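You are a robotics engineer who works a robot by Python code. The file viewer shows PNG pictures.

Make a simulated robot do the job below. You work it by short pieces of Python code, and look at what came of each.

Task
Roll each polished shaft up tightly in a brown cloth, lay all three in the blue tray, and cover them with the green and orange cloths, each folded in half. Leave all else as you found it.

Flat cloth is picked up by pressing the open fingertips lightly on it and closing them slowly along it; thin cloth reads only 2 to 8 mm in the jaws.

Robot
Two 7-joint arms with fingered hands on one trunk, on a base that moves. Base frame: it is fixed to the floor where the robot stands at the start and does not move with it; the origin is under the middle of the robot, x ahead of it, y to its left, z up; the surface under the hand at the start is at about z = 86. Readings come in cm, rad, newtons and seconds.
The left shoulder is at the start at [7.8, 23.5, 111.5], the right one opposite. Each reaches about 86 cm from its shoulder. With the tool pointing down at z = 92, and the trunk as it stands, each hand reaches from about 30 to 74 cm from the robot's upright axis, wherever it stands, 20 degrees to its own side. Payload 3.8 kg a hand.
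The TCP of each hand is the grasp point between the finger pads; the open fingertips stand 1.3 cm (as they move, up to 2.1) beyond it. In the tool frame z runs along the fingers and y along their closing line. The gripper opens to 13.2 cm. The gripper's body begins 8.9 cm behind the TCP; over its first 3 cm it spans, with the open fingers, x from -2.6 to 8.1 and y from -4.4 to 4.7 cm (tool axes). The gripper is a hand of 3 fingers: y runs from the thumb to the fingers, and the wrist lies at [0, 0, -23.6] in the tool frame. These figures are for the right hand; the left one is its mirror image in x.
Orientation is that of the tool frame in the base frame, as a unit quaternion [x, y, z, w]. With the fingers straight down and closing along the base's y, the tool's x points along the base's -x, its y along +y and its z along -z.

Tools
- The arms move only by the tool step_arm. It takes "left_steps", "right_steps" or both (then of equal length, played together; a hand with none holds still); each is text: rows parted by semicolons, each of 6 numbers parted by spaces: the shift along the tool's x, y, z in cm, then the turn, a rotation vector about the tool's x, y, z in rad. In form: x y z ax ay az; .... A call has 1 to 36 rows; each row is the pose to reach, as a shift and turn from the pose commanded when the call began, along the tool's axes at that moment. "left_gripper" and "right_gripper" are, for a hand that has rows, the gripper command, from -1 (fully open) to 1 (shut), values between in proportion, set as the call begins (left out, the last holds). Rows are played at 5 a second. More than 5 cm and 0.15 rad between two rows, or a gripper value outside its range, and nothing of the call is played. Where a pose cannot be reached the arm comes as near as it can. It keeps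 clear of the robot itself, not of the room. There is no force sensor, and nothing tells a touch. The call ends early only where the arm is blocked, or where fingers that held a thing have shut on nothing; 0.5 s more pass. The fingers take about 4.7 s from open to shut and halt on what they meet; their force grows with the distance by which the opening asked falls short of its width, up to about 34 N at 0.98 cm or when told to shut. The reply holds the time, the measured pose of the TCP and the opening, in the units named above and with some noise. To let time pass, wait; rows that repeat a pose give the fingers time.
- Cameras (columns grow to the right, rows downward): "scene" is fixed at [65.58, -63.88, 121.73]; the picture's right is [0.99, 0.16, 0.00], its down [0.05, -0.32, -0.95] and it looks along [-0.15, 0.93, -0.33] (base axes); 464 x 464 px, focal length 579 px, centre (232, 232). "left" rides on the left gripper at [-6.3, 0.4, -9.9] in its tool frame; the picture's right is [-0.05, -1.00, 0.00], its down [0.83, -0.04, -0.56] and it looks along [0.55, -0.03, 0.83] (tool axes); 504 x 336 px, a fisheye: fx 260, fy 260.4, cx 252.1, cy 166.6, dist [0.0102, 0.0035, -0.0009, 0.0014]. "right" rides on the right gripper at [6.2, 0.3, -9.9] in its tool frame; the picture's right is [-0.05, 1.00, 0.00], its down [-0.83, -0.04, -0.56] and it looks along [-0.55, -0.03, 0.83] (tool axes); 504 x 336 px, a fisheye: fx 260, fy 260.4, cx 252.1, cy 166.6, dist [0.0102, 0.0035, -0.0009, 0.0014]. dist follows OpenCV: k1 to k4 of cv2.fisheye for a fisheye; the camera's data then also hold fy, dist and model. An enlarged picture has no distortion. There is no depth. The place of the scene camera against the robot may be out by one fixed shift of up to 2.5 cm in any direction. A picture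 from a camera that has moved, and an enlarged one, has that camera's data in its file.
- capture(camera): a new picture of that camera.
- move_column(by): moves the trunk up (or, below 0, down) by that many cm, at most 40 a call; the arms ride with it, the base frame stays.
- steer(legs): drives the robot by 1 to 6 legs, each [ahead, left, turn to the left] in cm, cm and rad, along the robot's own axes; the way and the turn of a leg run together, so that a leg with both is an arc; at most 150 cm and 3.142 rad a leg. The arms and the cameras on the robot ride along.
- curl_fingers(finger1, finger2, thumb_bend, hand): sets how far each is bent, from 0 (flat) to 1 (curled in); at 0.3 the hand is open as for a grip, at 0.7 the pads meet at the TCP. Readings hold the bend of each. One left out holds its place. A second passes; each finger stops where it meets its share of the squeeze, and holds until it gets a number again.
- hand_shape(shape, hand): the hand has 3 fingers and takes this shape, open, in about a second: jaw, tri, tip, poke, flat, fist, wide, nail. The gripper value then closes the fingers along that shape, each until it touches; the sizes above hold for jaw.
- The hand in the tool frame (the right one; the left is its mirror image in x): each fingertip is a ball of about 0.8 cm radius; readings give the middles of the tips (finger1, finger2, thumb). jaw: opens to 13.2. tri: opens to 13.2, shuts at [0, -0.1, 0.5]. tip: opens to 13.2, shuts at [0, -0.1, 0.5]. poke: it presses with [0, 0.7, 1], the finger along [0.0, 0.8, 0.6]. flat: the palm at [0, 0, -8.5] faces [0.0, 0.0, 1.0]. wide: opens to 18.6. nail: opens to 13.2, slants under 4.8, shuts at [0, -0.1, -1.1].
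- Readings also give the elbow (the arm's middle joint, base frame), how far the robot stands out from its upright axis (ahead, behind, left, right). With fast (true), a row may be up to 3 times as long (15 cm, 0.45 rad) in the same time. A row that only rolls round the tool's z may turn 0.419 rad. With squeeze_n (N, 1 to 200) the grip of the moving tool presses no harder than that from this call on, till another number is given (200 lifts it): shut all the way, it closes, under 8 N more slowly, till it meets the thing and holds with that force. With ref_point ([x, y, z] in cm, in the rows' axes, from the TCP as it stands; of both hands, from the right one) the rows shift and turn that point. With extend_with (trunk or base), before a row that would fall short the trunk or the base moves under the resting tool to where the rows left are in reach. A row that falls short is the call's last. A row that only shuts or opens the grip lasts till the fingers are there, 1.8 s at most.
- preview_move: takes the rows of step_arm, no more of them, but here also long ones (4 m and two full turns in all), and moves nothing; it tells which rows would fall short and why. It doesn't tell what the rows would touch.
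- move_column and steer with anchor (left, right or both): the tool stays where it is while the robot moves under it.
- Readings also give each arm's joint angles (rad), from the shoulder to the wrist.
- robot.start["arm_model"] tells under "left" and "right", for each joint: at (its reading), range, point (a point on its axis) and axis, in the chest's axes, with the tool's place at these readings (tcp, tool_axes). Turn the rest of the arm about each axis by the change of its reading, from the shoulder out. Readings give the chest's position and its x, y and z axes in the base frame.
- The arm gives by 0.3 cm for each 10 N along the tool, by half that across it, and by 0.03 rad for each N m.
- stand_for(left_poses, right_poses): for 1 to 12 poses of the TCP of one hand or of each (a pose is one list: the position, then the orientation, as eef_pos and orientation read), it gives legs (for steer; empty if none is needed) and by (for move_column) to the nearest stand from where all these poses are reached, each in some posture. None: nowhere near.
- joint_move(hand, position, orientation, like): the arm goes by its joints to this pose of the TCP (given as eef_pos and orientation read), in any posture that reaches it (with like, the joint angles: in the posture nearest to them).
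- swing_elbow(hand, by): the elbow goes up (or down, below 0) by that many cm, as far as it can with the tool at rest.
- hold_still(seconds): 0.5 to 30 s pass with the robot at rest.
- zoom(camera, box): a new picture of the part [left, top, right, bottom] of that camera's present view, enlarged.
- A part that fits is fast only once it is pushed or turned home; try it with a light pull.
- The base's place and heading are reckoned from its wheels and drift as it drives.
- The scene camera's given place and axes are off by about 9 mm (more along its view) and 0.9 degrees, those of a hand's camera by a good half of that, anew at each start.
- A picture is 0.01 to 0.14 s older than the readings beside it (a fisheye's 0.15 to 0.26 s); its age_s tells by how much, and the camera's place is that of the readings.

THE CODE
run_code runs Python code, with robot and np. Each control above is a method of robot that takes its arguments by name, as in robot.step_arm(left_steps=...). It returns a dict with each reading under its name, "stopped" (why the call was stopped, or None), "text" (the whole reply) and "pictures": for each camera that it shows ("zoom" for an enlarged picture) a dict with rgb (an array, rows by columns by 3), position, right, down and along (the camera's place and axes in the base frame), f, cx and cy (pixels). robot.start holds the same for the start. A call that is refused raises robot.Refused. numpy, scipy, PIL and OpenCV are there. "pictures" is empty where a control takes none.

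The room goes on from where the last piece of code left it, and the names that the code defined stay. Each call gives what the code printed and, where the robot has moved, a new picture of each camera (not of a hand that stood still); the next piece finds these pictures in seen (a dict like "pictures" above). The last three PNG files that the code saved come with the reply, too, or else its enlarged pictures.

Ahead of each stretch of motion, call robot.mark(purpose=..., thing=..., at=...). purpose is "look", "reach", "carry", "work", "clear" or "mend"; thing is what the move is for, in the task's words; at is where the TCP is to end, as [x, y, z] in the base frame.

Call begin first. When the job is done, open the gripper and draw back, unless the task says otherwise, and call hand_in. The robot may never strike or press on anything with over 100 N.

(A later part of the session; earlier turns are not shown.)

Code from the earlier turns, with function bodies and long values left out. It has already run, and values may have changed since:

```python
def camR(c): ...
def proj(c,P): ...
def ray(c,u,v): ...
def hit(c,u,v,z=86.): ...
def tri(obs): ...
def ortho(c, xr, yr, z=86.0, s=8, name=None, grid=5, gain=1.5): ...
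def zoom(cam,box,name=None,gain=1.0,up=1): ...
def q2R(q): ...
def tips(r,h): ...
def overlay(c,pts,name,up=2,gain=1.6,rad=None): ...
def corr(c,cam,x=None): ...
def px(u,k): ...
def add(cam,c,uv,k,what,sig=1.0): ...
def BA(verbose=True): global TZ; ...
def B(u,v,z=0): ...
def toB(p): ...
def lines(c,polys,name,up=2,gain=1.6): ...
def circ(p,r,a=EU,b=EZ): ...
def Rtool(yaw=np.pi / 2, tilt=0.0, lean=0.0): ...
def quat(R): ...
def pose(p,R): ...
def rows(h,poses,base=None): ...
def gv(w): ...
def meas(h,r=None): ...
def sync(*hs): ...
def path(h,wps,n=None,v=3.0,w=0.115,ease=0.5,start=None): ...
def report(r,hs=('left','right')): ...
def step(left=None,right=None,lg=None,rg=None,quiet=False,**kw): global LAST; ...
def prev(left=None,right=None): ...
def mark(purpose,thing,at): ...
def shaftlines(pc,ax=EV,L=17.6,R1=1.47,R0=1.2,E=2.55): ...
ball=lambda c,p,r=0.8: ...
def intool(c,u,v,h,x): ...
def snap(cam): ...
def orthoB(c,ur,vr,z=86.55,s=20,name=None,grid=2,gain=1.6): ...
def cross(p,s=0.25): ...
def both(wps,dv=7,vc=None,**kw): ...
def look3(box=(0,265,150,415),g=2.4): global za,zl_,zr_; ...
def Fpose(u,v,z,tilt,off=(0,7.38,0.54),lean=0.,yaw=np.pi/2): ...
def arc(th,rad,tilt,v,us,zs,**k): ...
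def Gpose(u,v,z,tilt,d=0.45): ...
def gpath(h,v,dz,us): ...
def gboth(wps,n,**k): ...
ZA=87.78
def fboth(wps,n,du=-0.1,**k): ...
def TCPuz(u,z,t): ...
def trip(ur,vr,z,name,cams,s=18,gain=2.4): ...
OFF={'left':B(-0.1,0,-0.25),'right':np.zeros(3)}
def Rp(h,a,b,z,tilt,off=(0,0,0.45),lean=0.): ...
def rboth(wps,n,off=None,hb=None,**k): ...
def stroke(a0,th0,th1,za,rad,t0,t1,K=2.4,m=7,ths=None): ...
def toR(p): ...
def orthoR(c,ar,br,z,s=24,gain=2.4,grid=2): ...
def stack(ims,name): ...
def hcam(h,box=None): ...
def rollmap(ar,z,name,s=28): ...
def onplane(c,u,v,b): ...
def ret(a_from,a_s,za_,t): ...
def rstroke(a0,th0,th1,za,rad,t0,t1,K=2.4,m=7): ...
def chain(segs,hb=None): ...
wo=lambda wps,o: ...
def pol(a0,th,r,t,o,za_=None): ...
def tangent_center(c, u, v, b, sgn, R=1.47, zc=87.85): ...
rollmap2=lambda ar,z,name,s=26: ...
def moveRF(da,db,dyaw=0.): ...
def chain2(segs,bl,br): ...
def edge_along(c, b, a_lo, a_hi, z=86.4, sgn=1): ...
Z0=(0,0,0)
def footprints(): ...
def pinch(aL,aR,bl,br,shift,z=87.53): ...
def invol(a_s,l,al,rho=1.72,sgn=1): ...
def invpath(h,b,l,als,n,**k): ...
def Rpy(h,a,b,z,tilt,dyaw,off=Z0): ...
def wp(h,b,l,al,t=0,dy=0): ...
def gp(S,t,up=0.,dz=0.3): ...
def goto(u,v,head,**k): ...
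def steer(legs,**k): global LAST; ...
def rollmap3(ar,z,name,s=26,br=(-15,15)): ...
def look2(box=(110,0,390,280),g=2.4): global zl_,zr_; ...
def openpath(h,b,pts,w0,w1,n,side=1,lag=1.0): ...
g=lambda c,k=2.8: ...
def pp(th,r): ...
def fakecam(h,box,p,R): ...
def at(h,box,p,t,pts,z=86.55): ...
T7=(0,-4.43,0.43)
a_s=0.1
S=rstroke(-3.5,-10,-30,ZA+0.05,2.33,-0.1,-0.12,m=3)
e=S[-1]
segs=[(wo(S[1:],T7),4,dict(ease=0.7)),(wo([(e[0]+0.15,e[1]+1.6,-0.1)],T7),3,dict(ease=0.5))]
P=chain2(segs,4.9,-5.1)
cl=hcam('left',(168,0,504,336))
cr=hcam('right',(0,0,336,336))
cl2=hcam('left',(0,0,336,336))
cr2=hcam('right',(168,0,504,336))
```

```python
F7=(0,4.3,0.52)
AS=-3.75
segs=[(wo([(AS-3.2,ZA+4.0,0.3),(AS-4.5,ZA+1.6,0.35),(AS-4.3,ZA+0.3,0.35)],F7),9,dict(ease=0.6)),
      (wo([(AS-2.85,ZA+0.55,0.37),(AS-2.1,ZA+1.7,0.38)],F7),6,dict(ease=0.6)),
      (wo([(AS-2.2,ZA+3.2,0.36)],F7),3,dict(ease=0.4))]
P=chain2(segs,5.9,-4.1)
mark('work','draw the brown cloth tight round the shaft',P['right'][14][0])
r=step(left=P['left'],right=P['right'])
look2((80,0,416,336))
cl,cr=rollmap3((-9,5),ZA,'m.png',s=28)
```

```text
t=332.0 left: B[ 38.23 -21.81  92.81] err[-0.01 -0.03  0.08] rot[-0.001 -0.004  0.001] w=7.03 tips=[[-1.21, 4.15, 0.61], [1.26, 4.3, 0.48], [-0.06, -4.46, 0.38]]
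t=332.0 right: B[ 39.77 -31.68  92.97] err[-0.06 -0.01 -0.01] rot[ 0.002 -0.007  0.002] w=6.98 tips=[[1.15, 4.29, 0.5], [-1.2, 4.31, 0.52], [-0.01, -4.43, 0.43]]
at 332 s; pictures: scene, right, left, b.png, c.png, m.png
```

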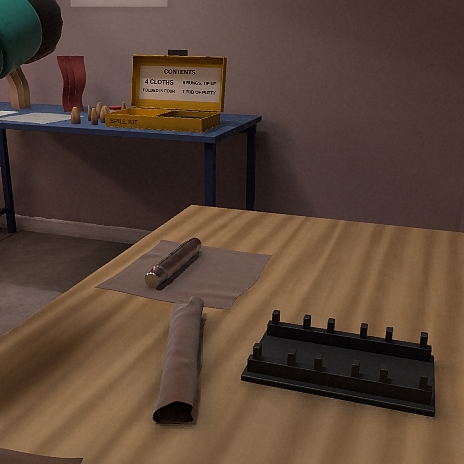

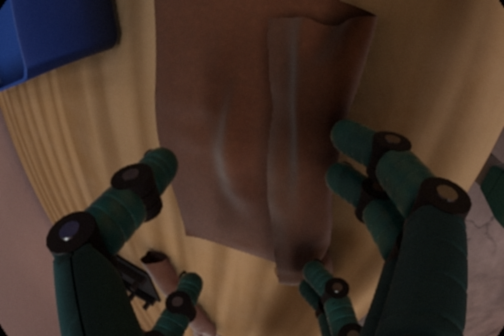

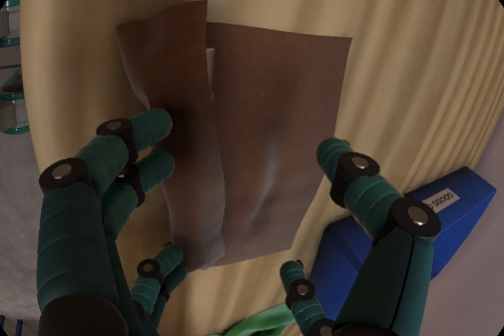

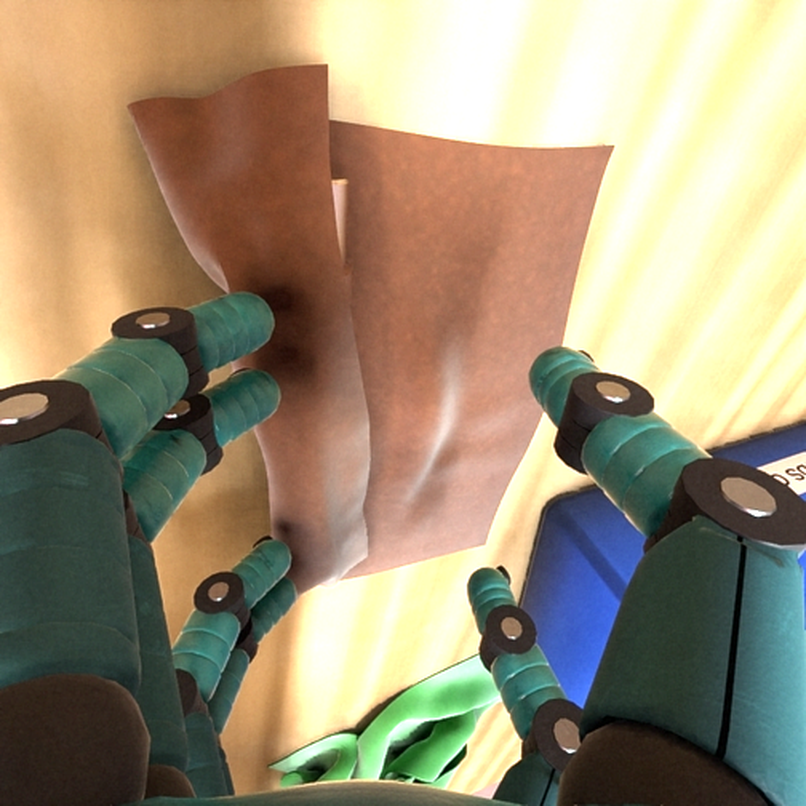

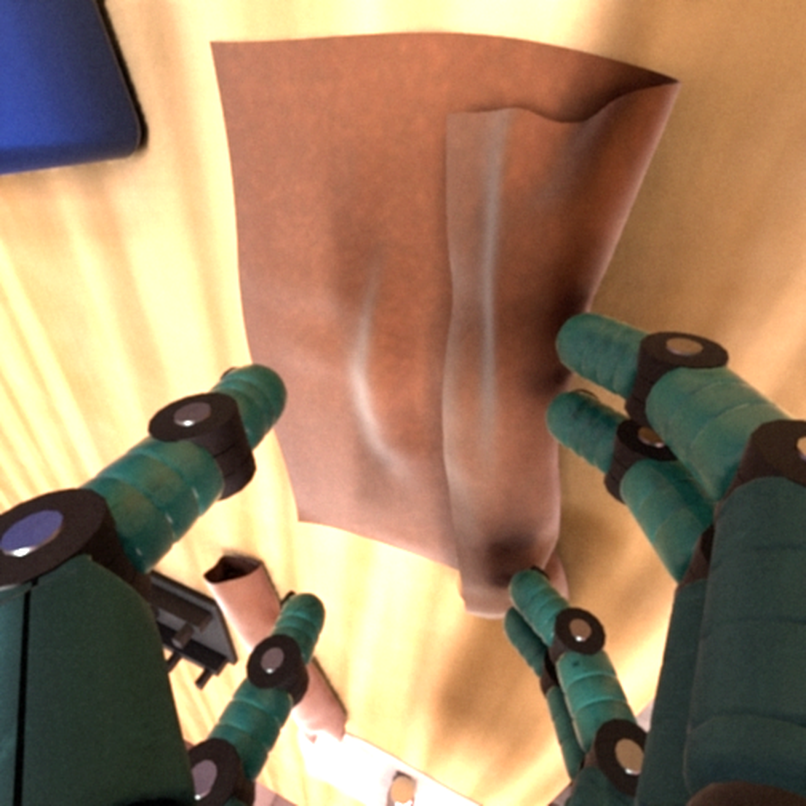

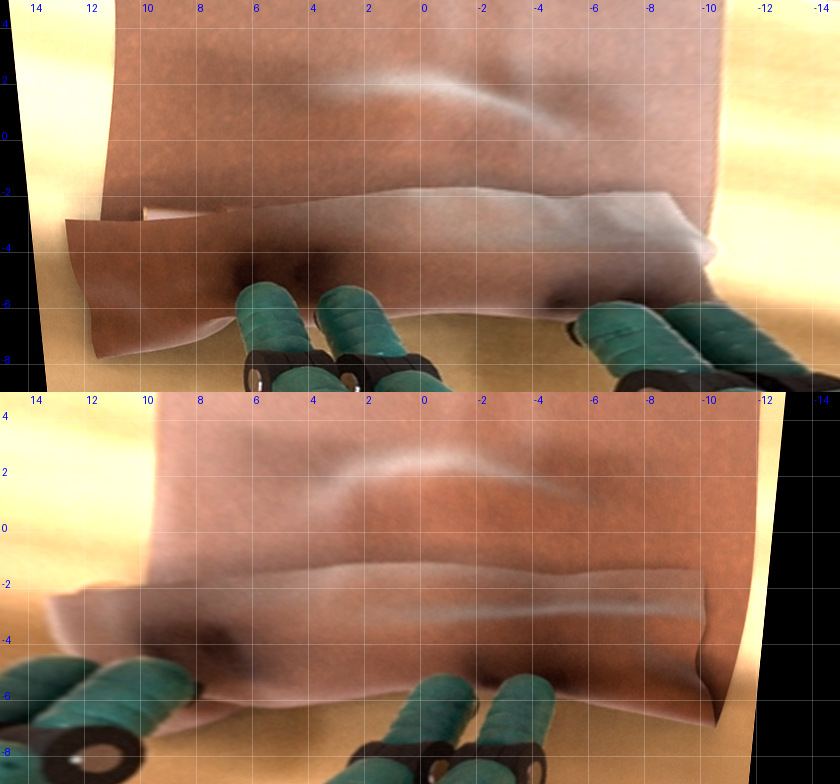

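```python
bl,br=7.0,-6.3
aL,aR=8.65-0.45-2.15,7.9-0.45-2.15
mark('reach','far edge of the brown cloth',Rp('right',aR,br,87.6,0,Z0)[0])
PL=path('left',[Rp('left',2.5,bl-0.4,92.8,0.12,Z0),Rp('left',aL,bl,90.3,0,Z0),Rp('left',aL,bl,88.3,0,Z0)],n=13,ease=0.7)
PR=path('right',[Rp('right',2.0,br+0.8,92.8,0.12,Z0),Rp('right',aR,br,90.3,0,Z0),Rp('right',aR,br,88.3,0,Z0)],n=13,ease=0.7)
r=step(left=PL,right=PR,lg=gv(2.6),rg=gv(2.6))
zl_=zoom('left',(130,40,370,280),'b.png',2.4,1.6); zr_=zoom('right',(130,40,370,280),'c.png',2.4,1.6)
cl,cr=rollmap3((0,12),86.55,'m.png',s=30)
for h in('left','right'): print(h,toR(tips(r,h)-OFF[h]).round(2))
```

```text
t=335.1 left: B[ 46.16 -19.5   88.1 ] err[ 0.02 -0.03  0.05] rot[ 0.004 -0.001  0.003] w=2.54 tips=[[-1.17, 2.1, 0.53], [1.26, 2.06, 0.49], [0.04, -2.23, 0.42]]
t=335.1 right: B[ 47.51 -32.82  88.31] err[ 0.03 -0.08  0.01] rot[-0.    -0.006  0.003] w=2.46 tips=[[1.19, 2.05, 0.55], [-1.18, 2.17, 0.65], [-0.01, -2.19, 0.42]]
left [[ 3.96  8.13 87.82]
 [ 4.01  5.7  87.85]
 [ 8.3   6.94 87.93]]
right [[ 3.27 -7.58 87.75]
 [ 3.14 -5.21 87.65]
 [ 7.51 -6.37 87.9 ]]
at 335 s; pictures: scene, right, left, b.png, c.png, m.png
```

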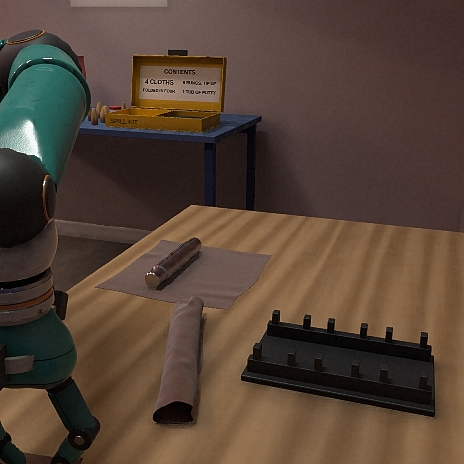

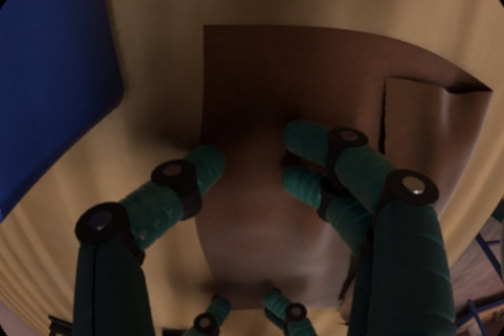

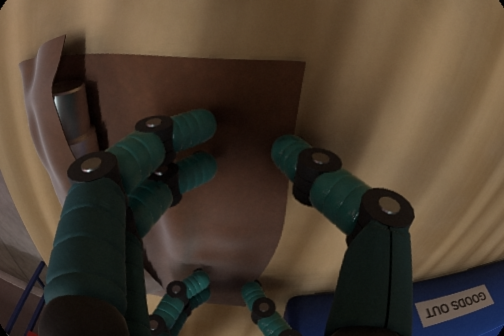

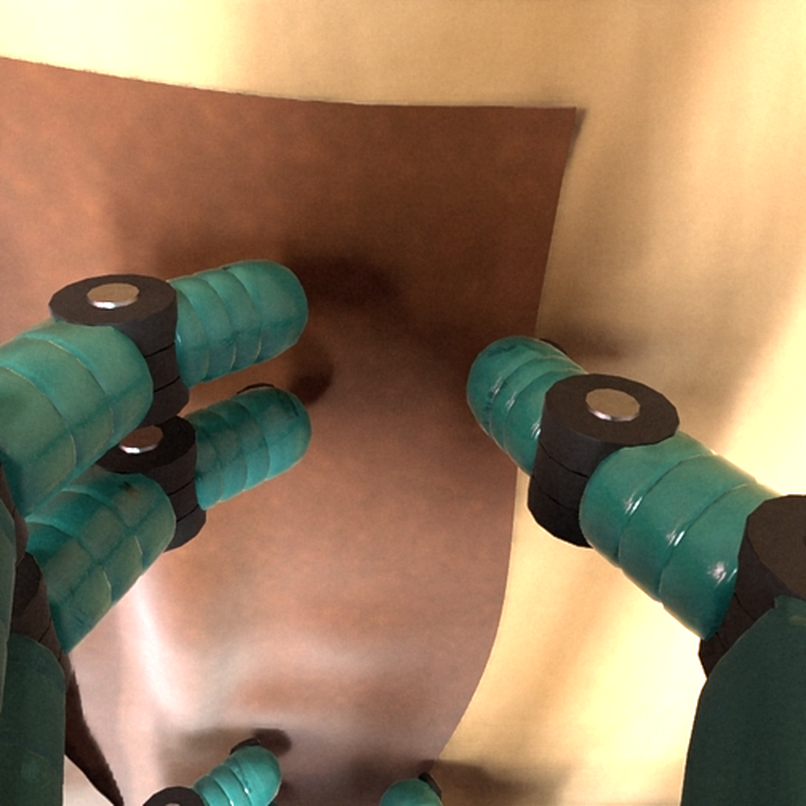

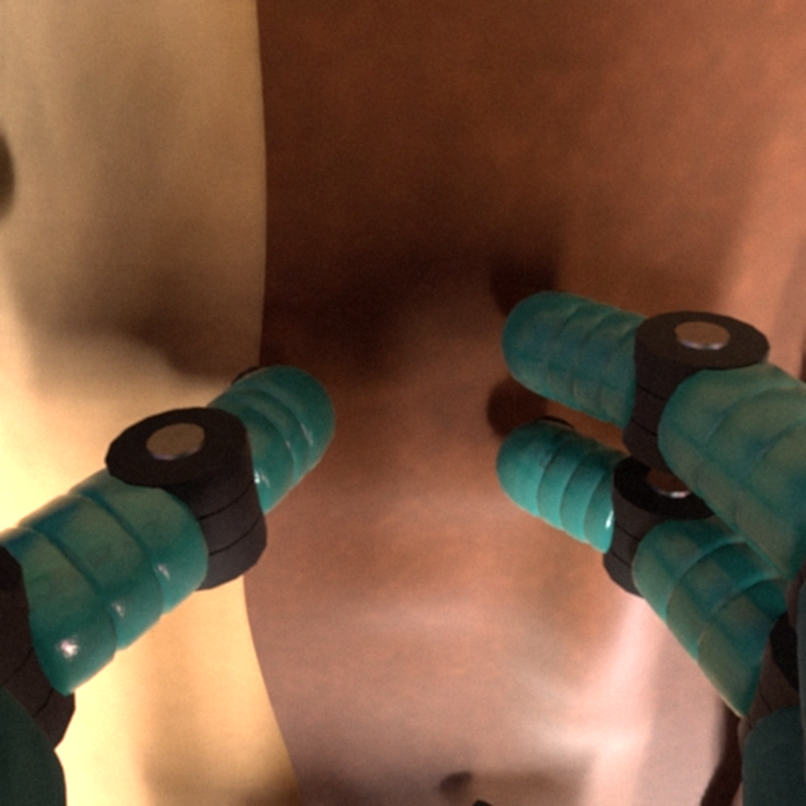

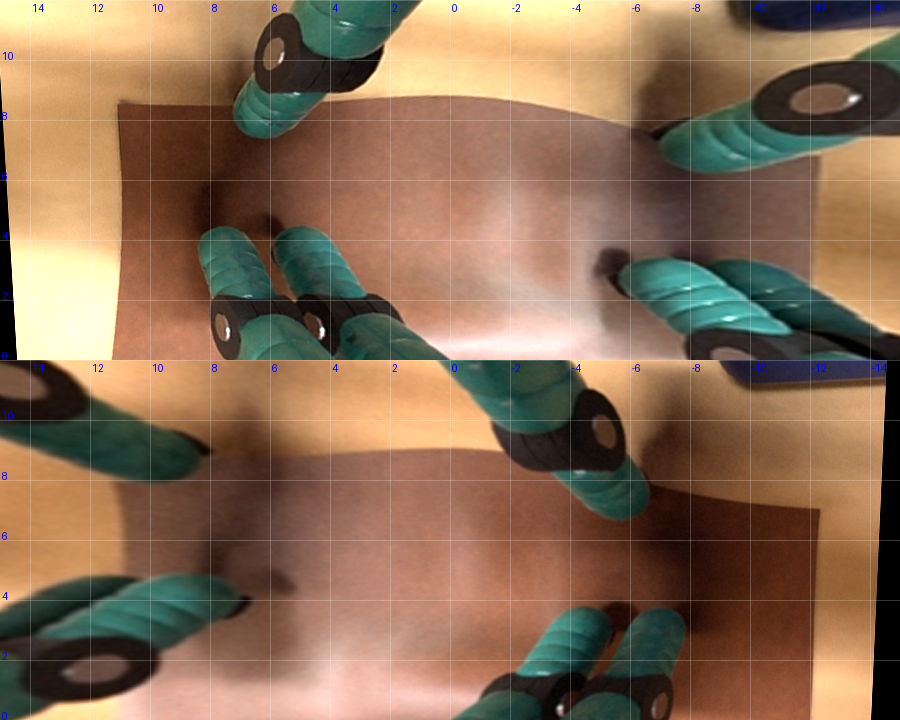

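```python
mark('work','roll the shaft up in the brown cloth',Rp('right',3.2,br,90.0,0,Z0)[0])
aL-=0.1; aR-=0.05
r=step(left=path('left',[Rp('left',aL,bl,87.35,-0.02,Z0)],n=3,ease=1),right=path('right',[Rp('right',aR,br,87.53,-0.025,Z0)],n=3,ease=1))
r=step(left=path('left',[Rp('left',aL-0.9,bl,87.35,-0.02,Z0)],n=8,ease=0),right=path('right',[Rp('right',aR-0.9,br,87.53,-0.025,Z0)],n=8,ease=0),lg=1,rg=1,squeeze_n=7)
r=step(left=path('left',[Rp('left',aL-1.7,bl,90.0,0,Z0)],n=5,ease=1),right=path('right',[Rp('right',aR-1.7,br,90.0,0,Z0)],n=5,ease=1))
look2((100,20,400,320))
```

```text
t=336.1 left: B[ 46.09 -19.49  87.39] err[ 0.06 -0.    0.29] rot[-0.    -0.009  0.003] w=2.58 tips=[[-1.17, 2.1, 0.53], [1.26, 2.06, 0.49], [0.04, -2.23, 0.42]]
t=336.1 right: B[ 47.5  -32.79  87.88] err[ 0.07 -0.05  0.35] rot[ 0.001 -0.012  0.006] w=2.54 tips=[[1.19, 2.05, 0.55], [-1.18, 2.08, 0.45], [-0.01, -2.19, 0.42]]
t=338.1 left: B[ 45.21 -19.71  87.42] err[ 0.06 -0.09  0.32] rot[-0.002 -0.007  0.003] w=0.0 tips=[[-1.23, 0.27, 0.51], [1.17, 0.3, 0.66], [-0.01, -0.57, 0.43]]
t=338.1 right: B[ 46.56 -32.82  87.93] err[0.01 0.06 0.4 ] rot[ 0.003 -0.011  0.006] w=0.0 tips=[[1.2, 0.33, 0.63], [-1.21, 0.37, 0.6], [-0.03, -0.79, 0.36]]
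t=339.6 left: B[ 44.4  -19.76  89.84] err[ 0.05 -0.02  0.09] rot[ 0.003 -0.003  0.003] w=0.0 tips=[[-1.23, 0.27, 0.51], [1.22, 0.12, 0.47], [-0.02, -0.3, 0.28]]
t=339.6 right: B[ 45.76 -33.05  90.05] err[ 0.01 -0.05  0.05] rot[ 0.004  0.004 -0.   ] w=0.0 tips=[[1.2, 0.33, 0.63], [-1.21, 0.37, 0.6], [-0.03, -0.79, 0.36]]
at 340 s; pictures: scene, right, left, b.png, c.png
```

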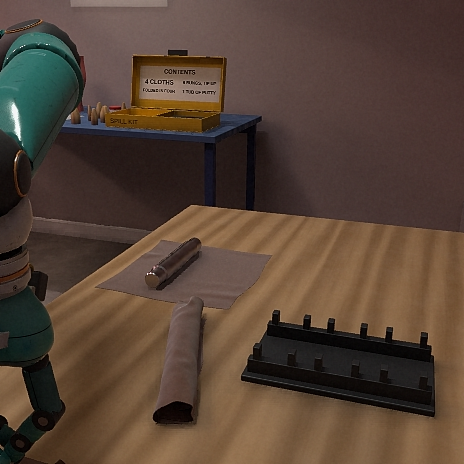

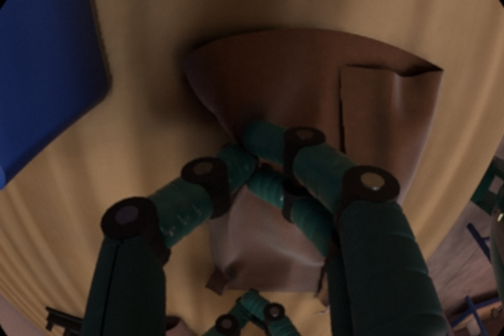

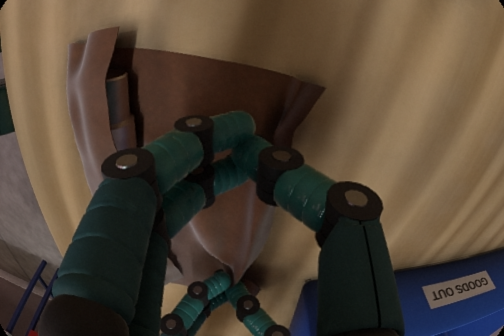

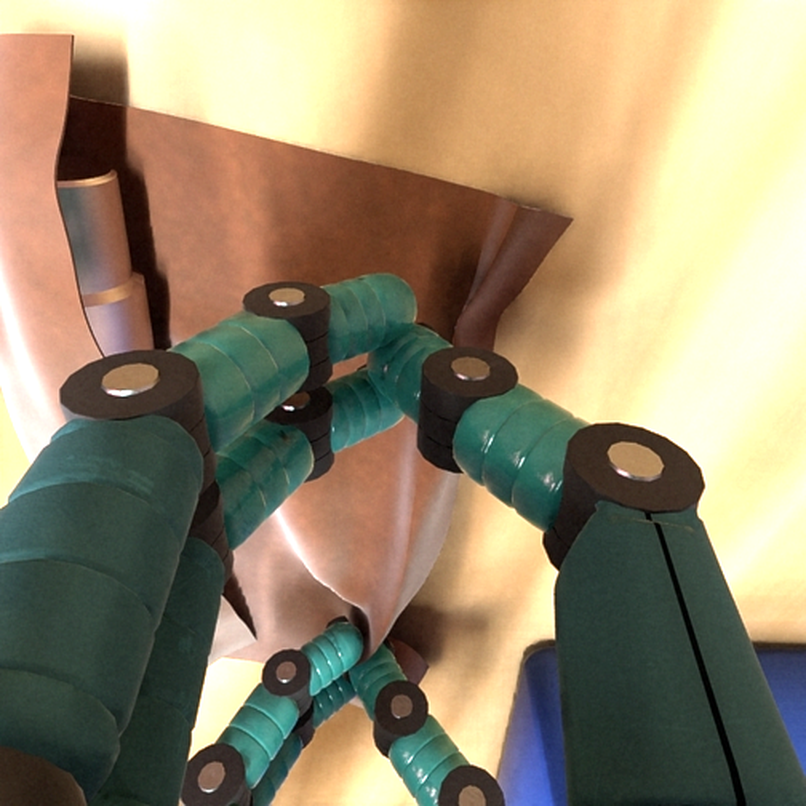

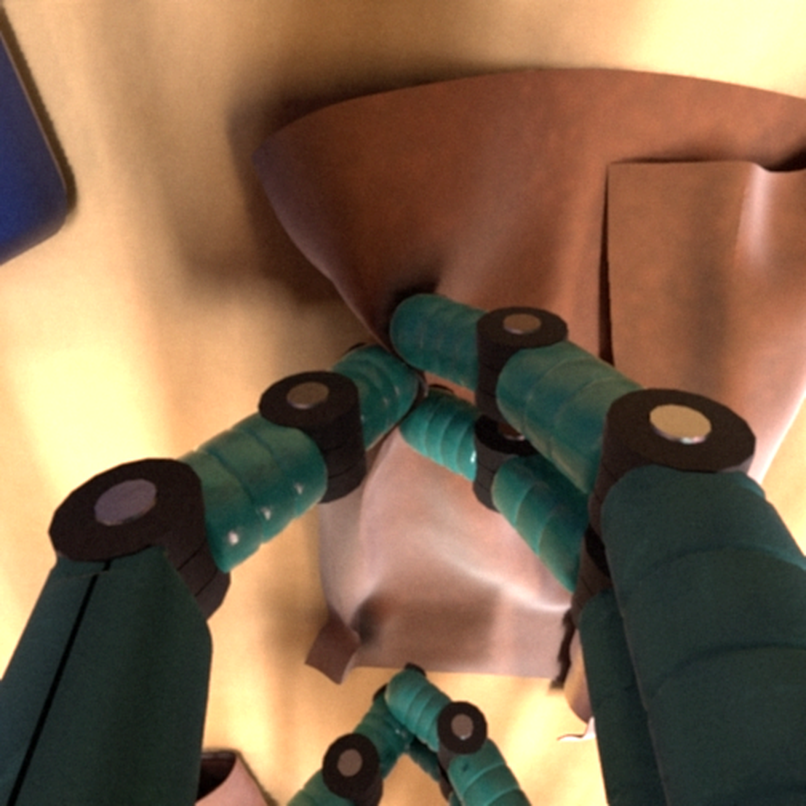

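```python
cl=hcam('left',(130,0,400,270)); cr=hcam('right',(150,130,356,336))
stack([orthoR(cl,(-2,11),(-4,15),86.9,s=45),orthoR(cr,(-2,11),(-4,15),86.9,s=45)],'m.png')
zr_=zoom('right',(180,225,280,325),'c.png',2.6,1.6); zl_=zoom('left',(240,60,340,160),'b.png',2.8,1.6)
```

```text
at 340 s; pictures: m.png, c.png, b.png
```

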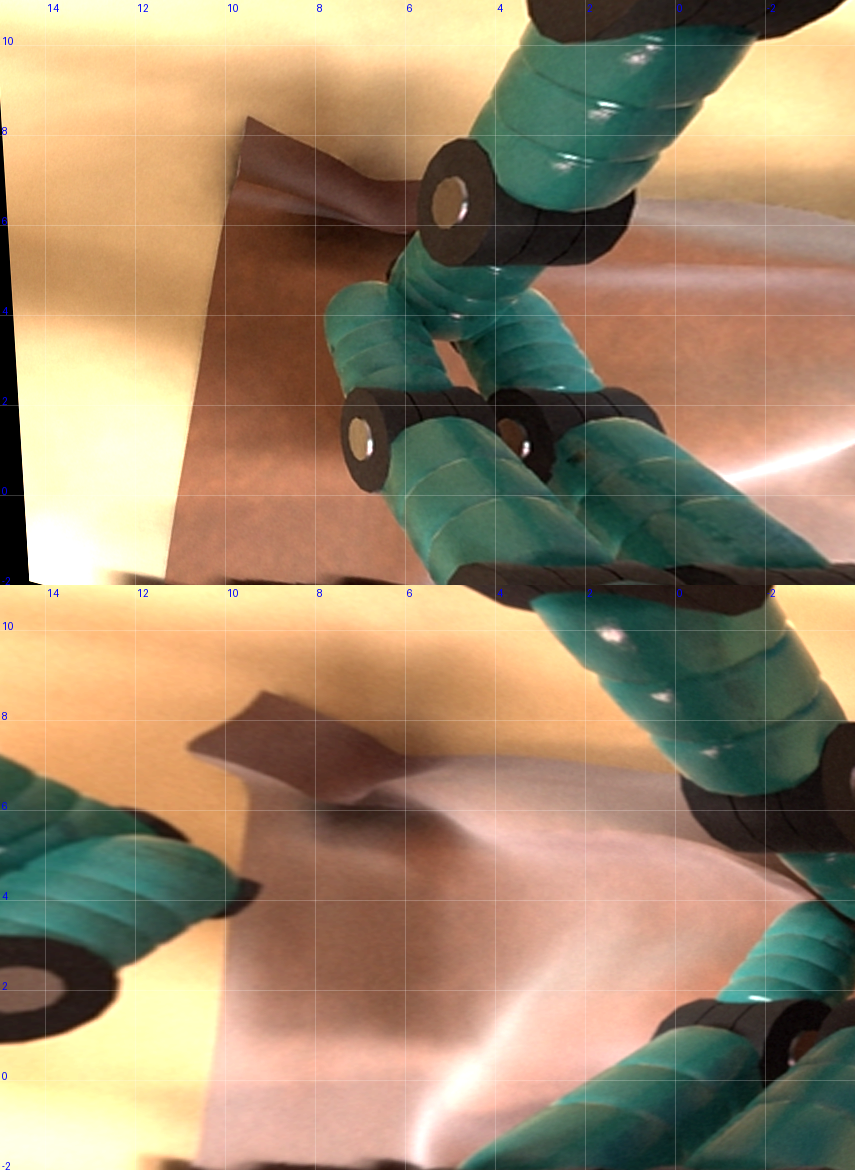

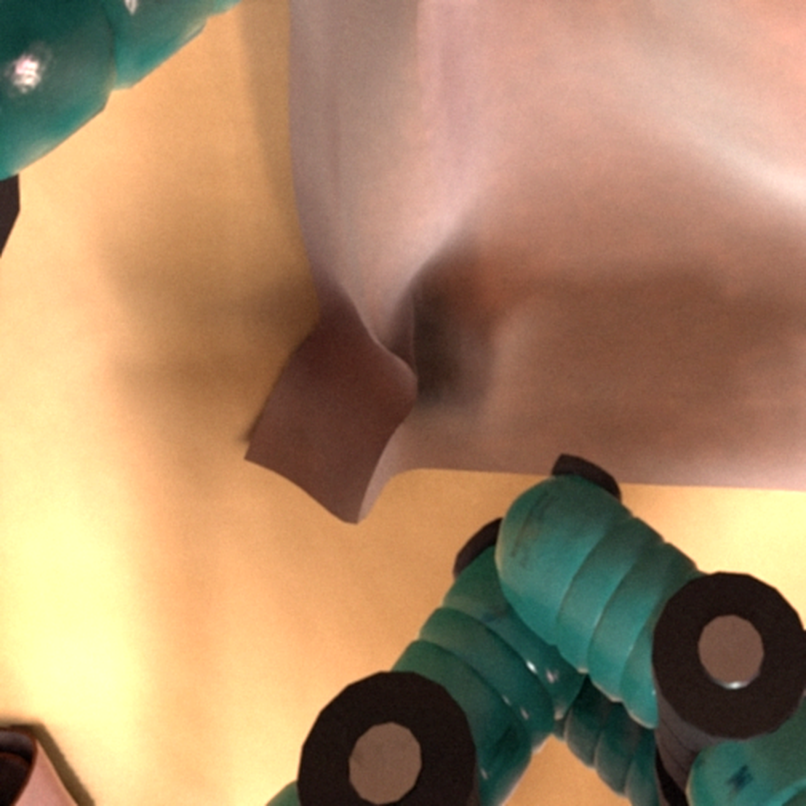

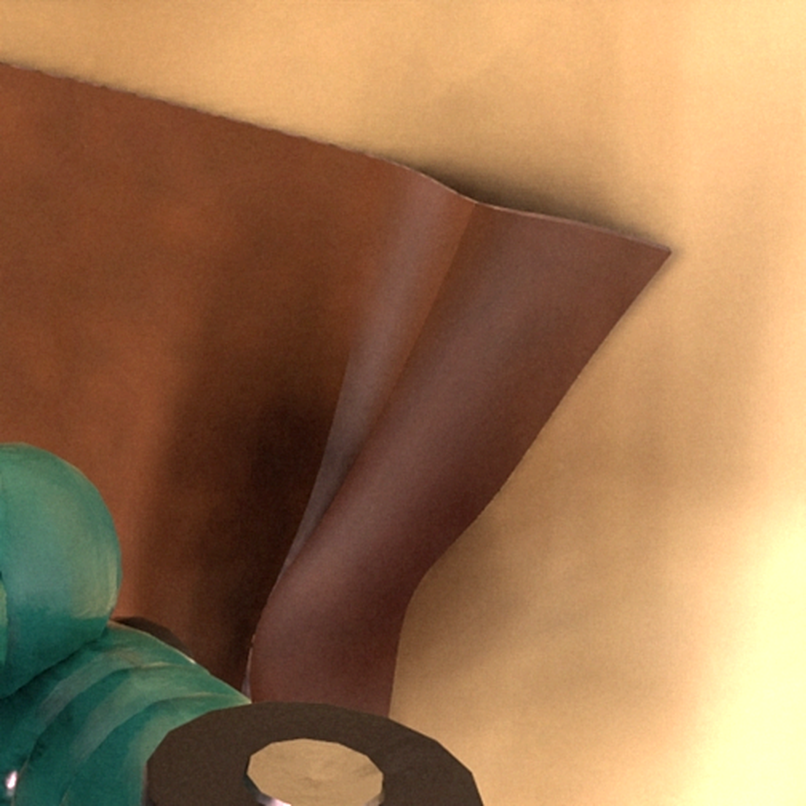

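```python
dy=np.radians(-10)
mark('mend','far edge of the brown cloth',Rpy('left',5.5,6.9,87.35,-0.02,dy)[0])
r=step(left=path('left',[Rpy('left',5.3,6.9,89.8,0,dy),Rpy('left',5.5,6.9,89.0,0,dy),Rpy('left',5.5,6.9,87.35,-0.02,dy)],n=10,ease=0.7),lg=gv(3.0))
zl_=zoom('left',(150,50,350,250),'b.png',2.6,1.6)
r=step(left=path('left',[Rpy('left',4.05,7.15,87.35,-0.02,dy)],n=8,ease=0)+[Rpy('left',4.05,7.15,87.35,-0.02,dy)],lg=1,squeeze_n=7)
zl_=zoom('left',(150,50,350,250),'c.png',2.6,1.6)
```

```text
t=342.4 left: B[ 45.61 -19.68  87.36] err[-0.   -0.02  0.26] rot[-0.006 -0.001  0.002] w=3.06 tips=[[-1.2, 2.24, 0.56], [1.29, 2.34, 0.51], [0.0, -2.4, 0.48]]
t=344.4 left: B[ 44.3  -19.7   87.52] err[ 0.17 -0.07  0.42] rot[-0.002 -0.006  0.002] w=0.0 tips=[[-1.29, 0.32, 0.71], [1.25, 0.17, 0.61], [-0.02, -0.91, 0.56]]
at 345 s; pictures: scene, left, b.png, c.png
```

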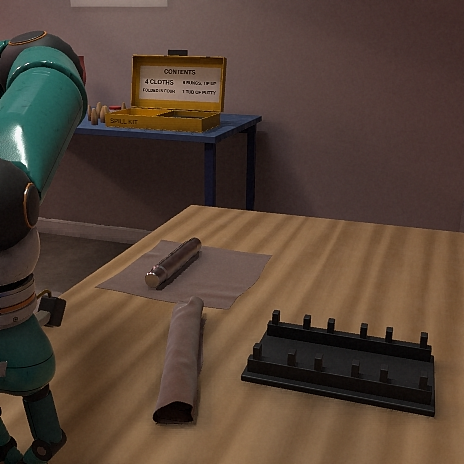

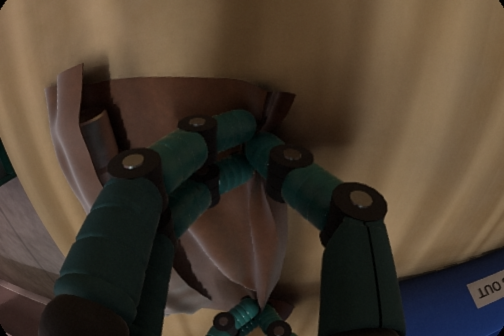

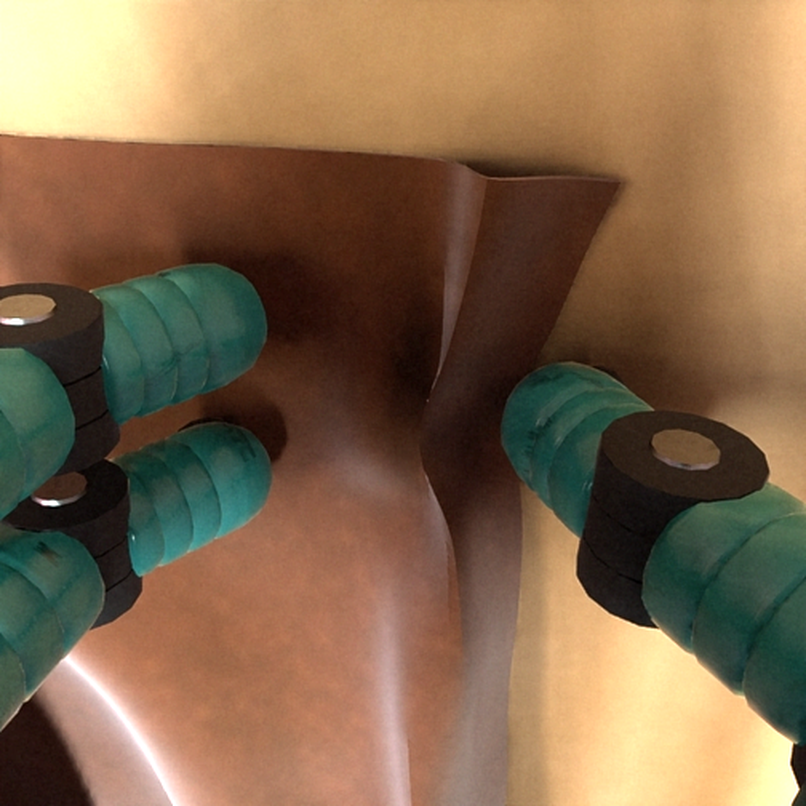

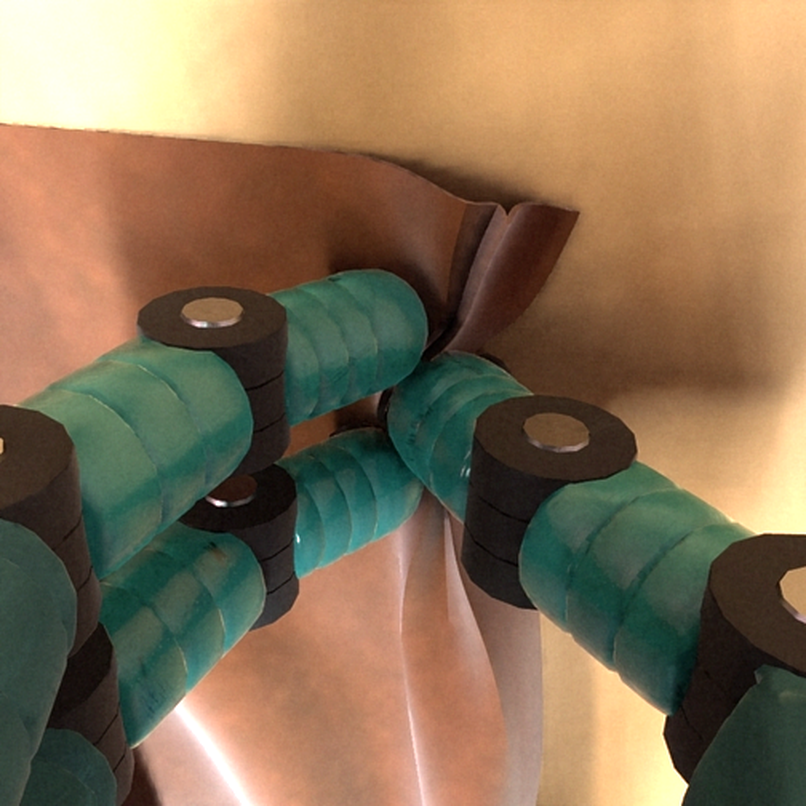

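```python
AS=-3.7; lL=8.1; lR=8.0; bl,br=8.3,-5.8
mark('work','roll the shaft up in the brown cloth',wp('right',br,lR,95)[0])
PL=path('left',[wp('left',7.3,lL-0.1,22,0,np.radians(-8)),wp('left',7.8,lL,55,0,np.radians(-3)),wp('left',bl,lL,95)],n=12,ease=0.6)
PR=path('right',[wp('right',-6.3,lR,32),wp('right',-6.1,lR,60),wp('right',br,lR,95)],n=12,ease=0.6)
r=step(left=PL,right=PR)
look2((100,20,400,320))
```

```text
t=348.6 left: B[ 37.55 -19.57  94.  ] err[ 0.01 -0.11  0.09] rot[-0.    -0.003 -0.003] w=0.0 tips=[[-1.29, 0.32, 0.71], [1.25, 0.17, 0.61], [-0.02, -0.91, 0.56]]
t=348.6 right: B[ 39.7  -33.4   94.07] err[-0.06 -0.01  0.01] rot[0.004 0.001 0.003] w=0.0 tips=[[1.2, 0.33, 0.63], [-1.21, 0.37, 0.6], [-0.03, -0.79, 0.36]]
at 350 s; pictures: scene, right, left, b.png, c.png
```

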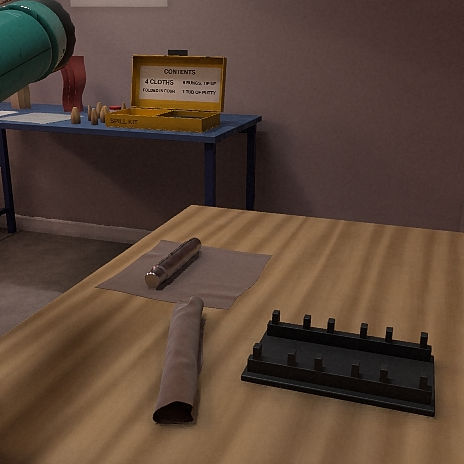

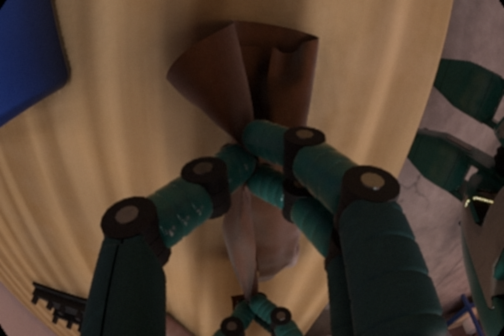

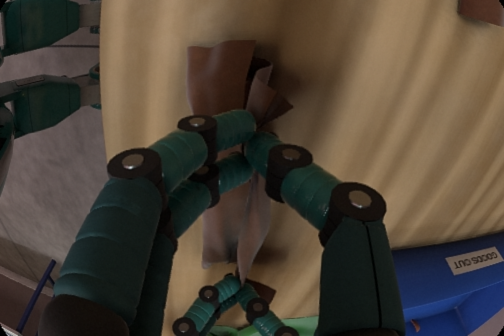

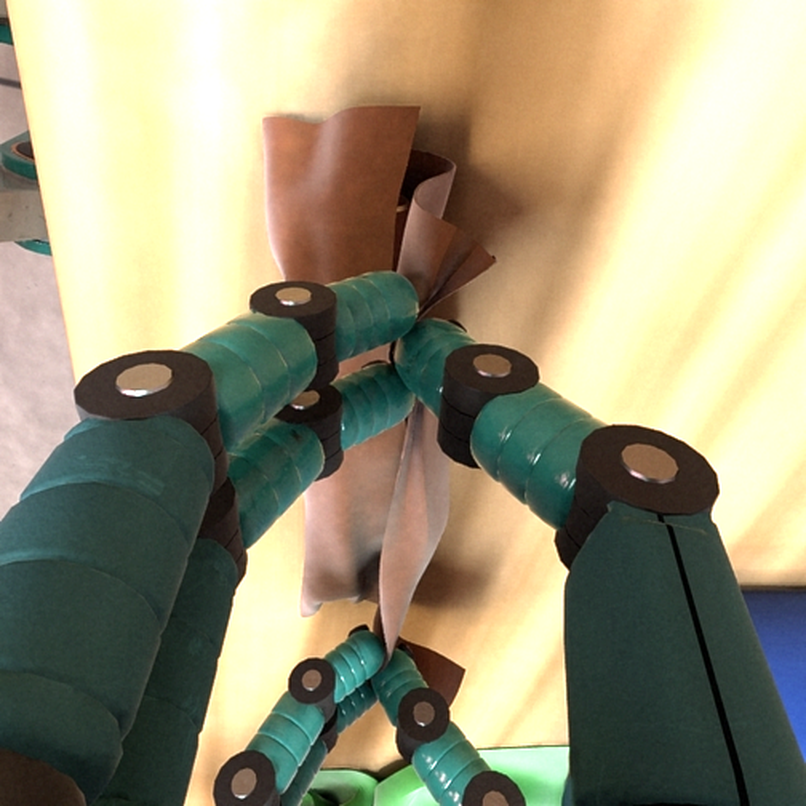

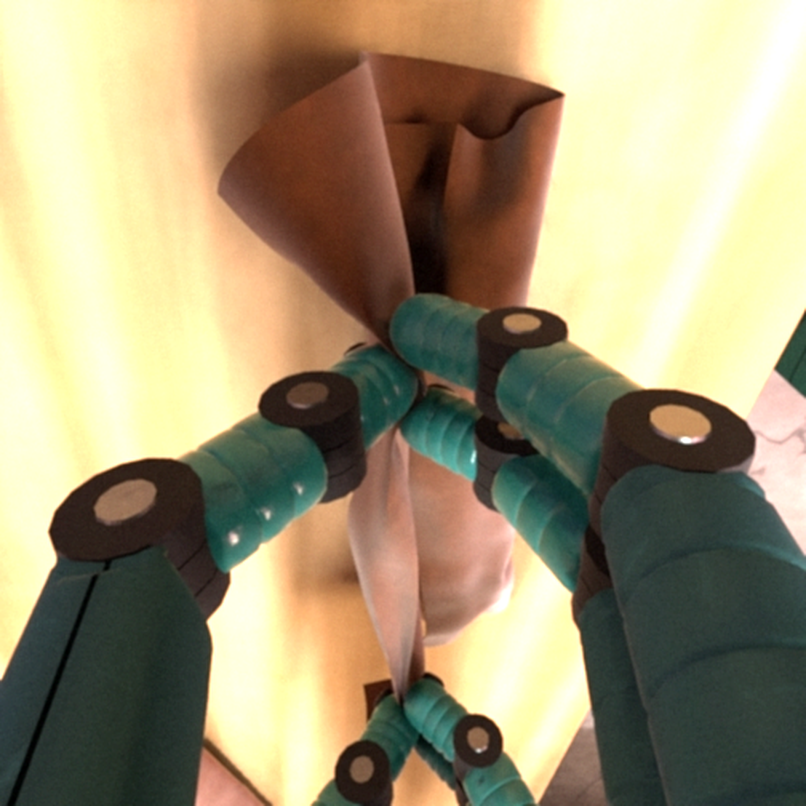

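```python
zr_=zoom('right',(215,10,335,130),'c.png',3.2,1.6); zl_=zoom('left',(190,170,300,280),'b.png',2.8,1.6)
cl,cr=rollmap3((-10,4),ZA,'m.png',s=28)
```

```text
at 356 s; pictures: c.png, b.png, m.png
```

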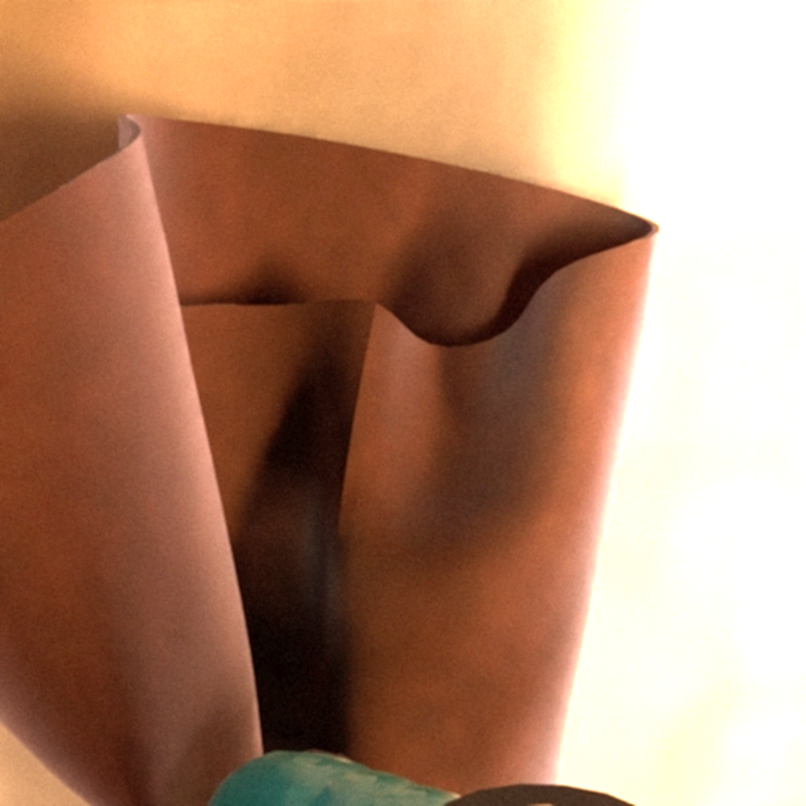

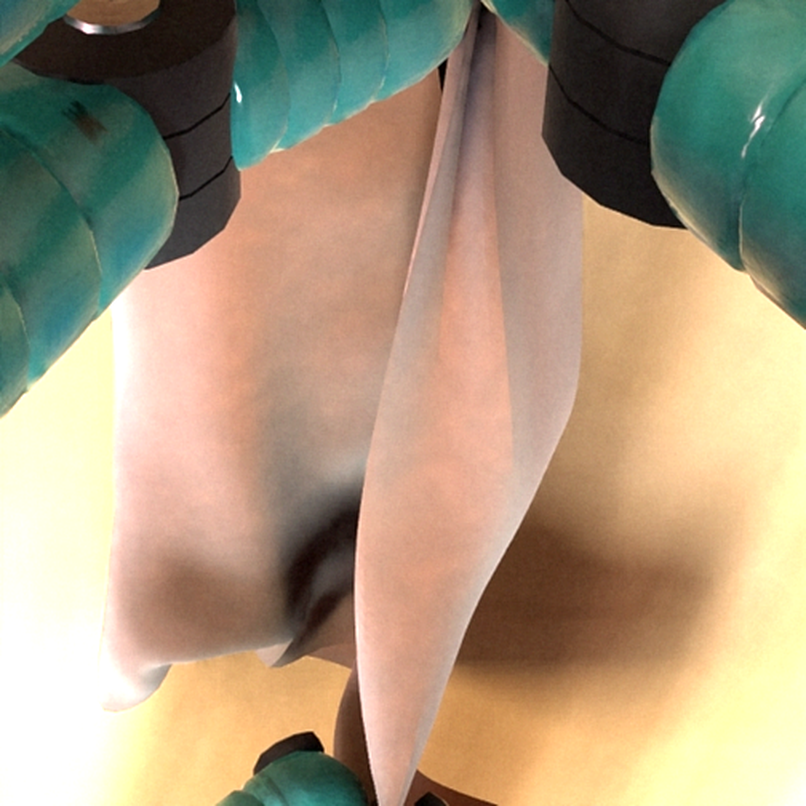

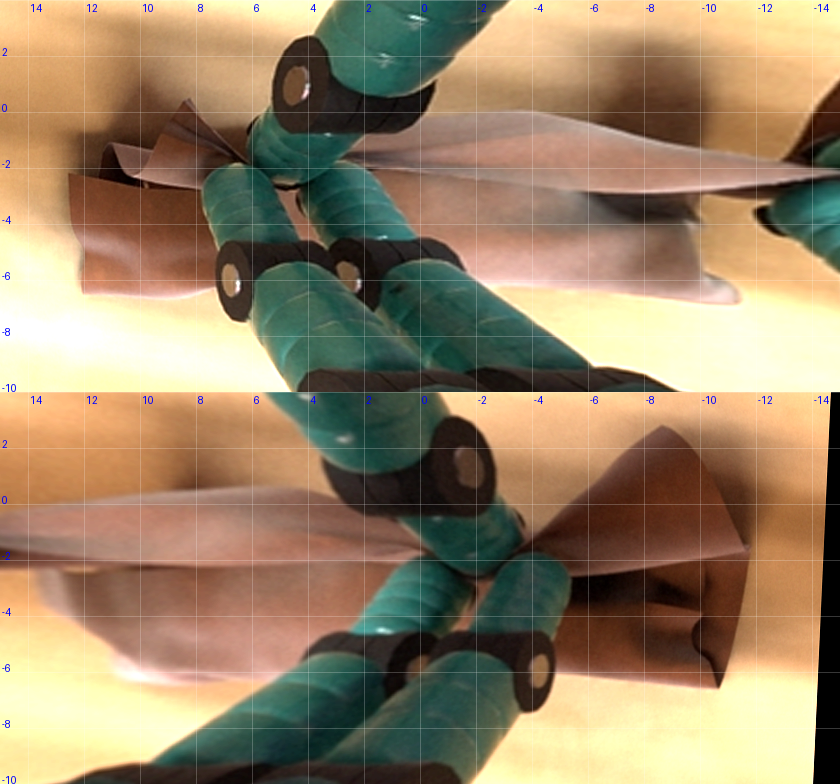

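```python
mark('work','roll the shaft up in the brown cloth',wp('right',br,lR+0.7,184,0.25)[0])
PL=path('left',[wp('left',bl,lL+0.15,125,0.1),wp('left',bl+0.1,lL+0.35,155,0.22),wp('left',bl+0.1,lL+0.7,184,0.25)],n=12,ease=0.6)
PR=path('right',[wp('right',br,lR+0.15,125,0.1),wp('right',br,lR+0.35,155,0.22),wp('right',br,lR+0.7,184,0.25)],n=12,ease=0.6)
r=step(left=PL,right=PR)
for h in('left','right'): print(h,toR(tips(r,h)-OFF[h]).round(2))
look2((100,20,400,320))
cl,cr=rollmap3((-11,3),ZA,'m.png',s=28)
```

```text
t=359.4 left: B[ 32.74 -20.2   90.05] err[ 0.02 -0.12  0.06] rot[ 0.001  0.002 -0.004] w=0.0 tips=[[-1.29, 0.32, 0.71], [1.25, 0.17, 0.61], [-0.02, -0.91, 0.56]]
t=359.4 right: B[ 35.04 -34.1   90.23] err[ 0.    0.01 -0.02] rot[0.    0.002 0.001] w=0.0 tips=[[1.2, 0.33, 0.63], [-1.21, 0.37, 0.6], [-0.03, -0.79, 0.36]]
left [[-7.44  9.57 89.53]
 [-7.33  7.03 89.67]
 [-6.29  8.3  89.98]]
right [[-7.37 -6.99 89.54]
 [-7.42 -4.58 89.56]
 [-6.35 -5.76 90.08]]
at 362 s; pictures: scene, right, left, b.png, c.png, m.png
```

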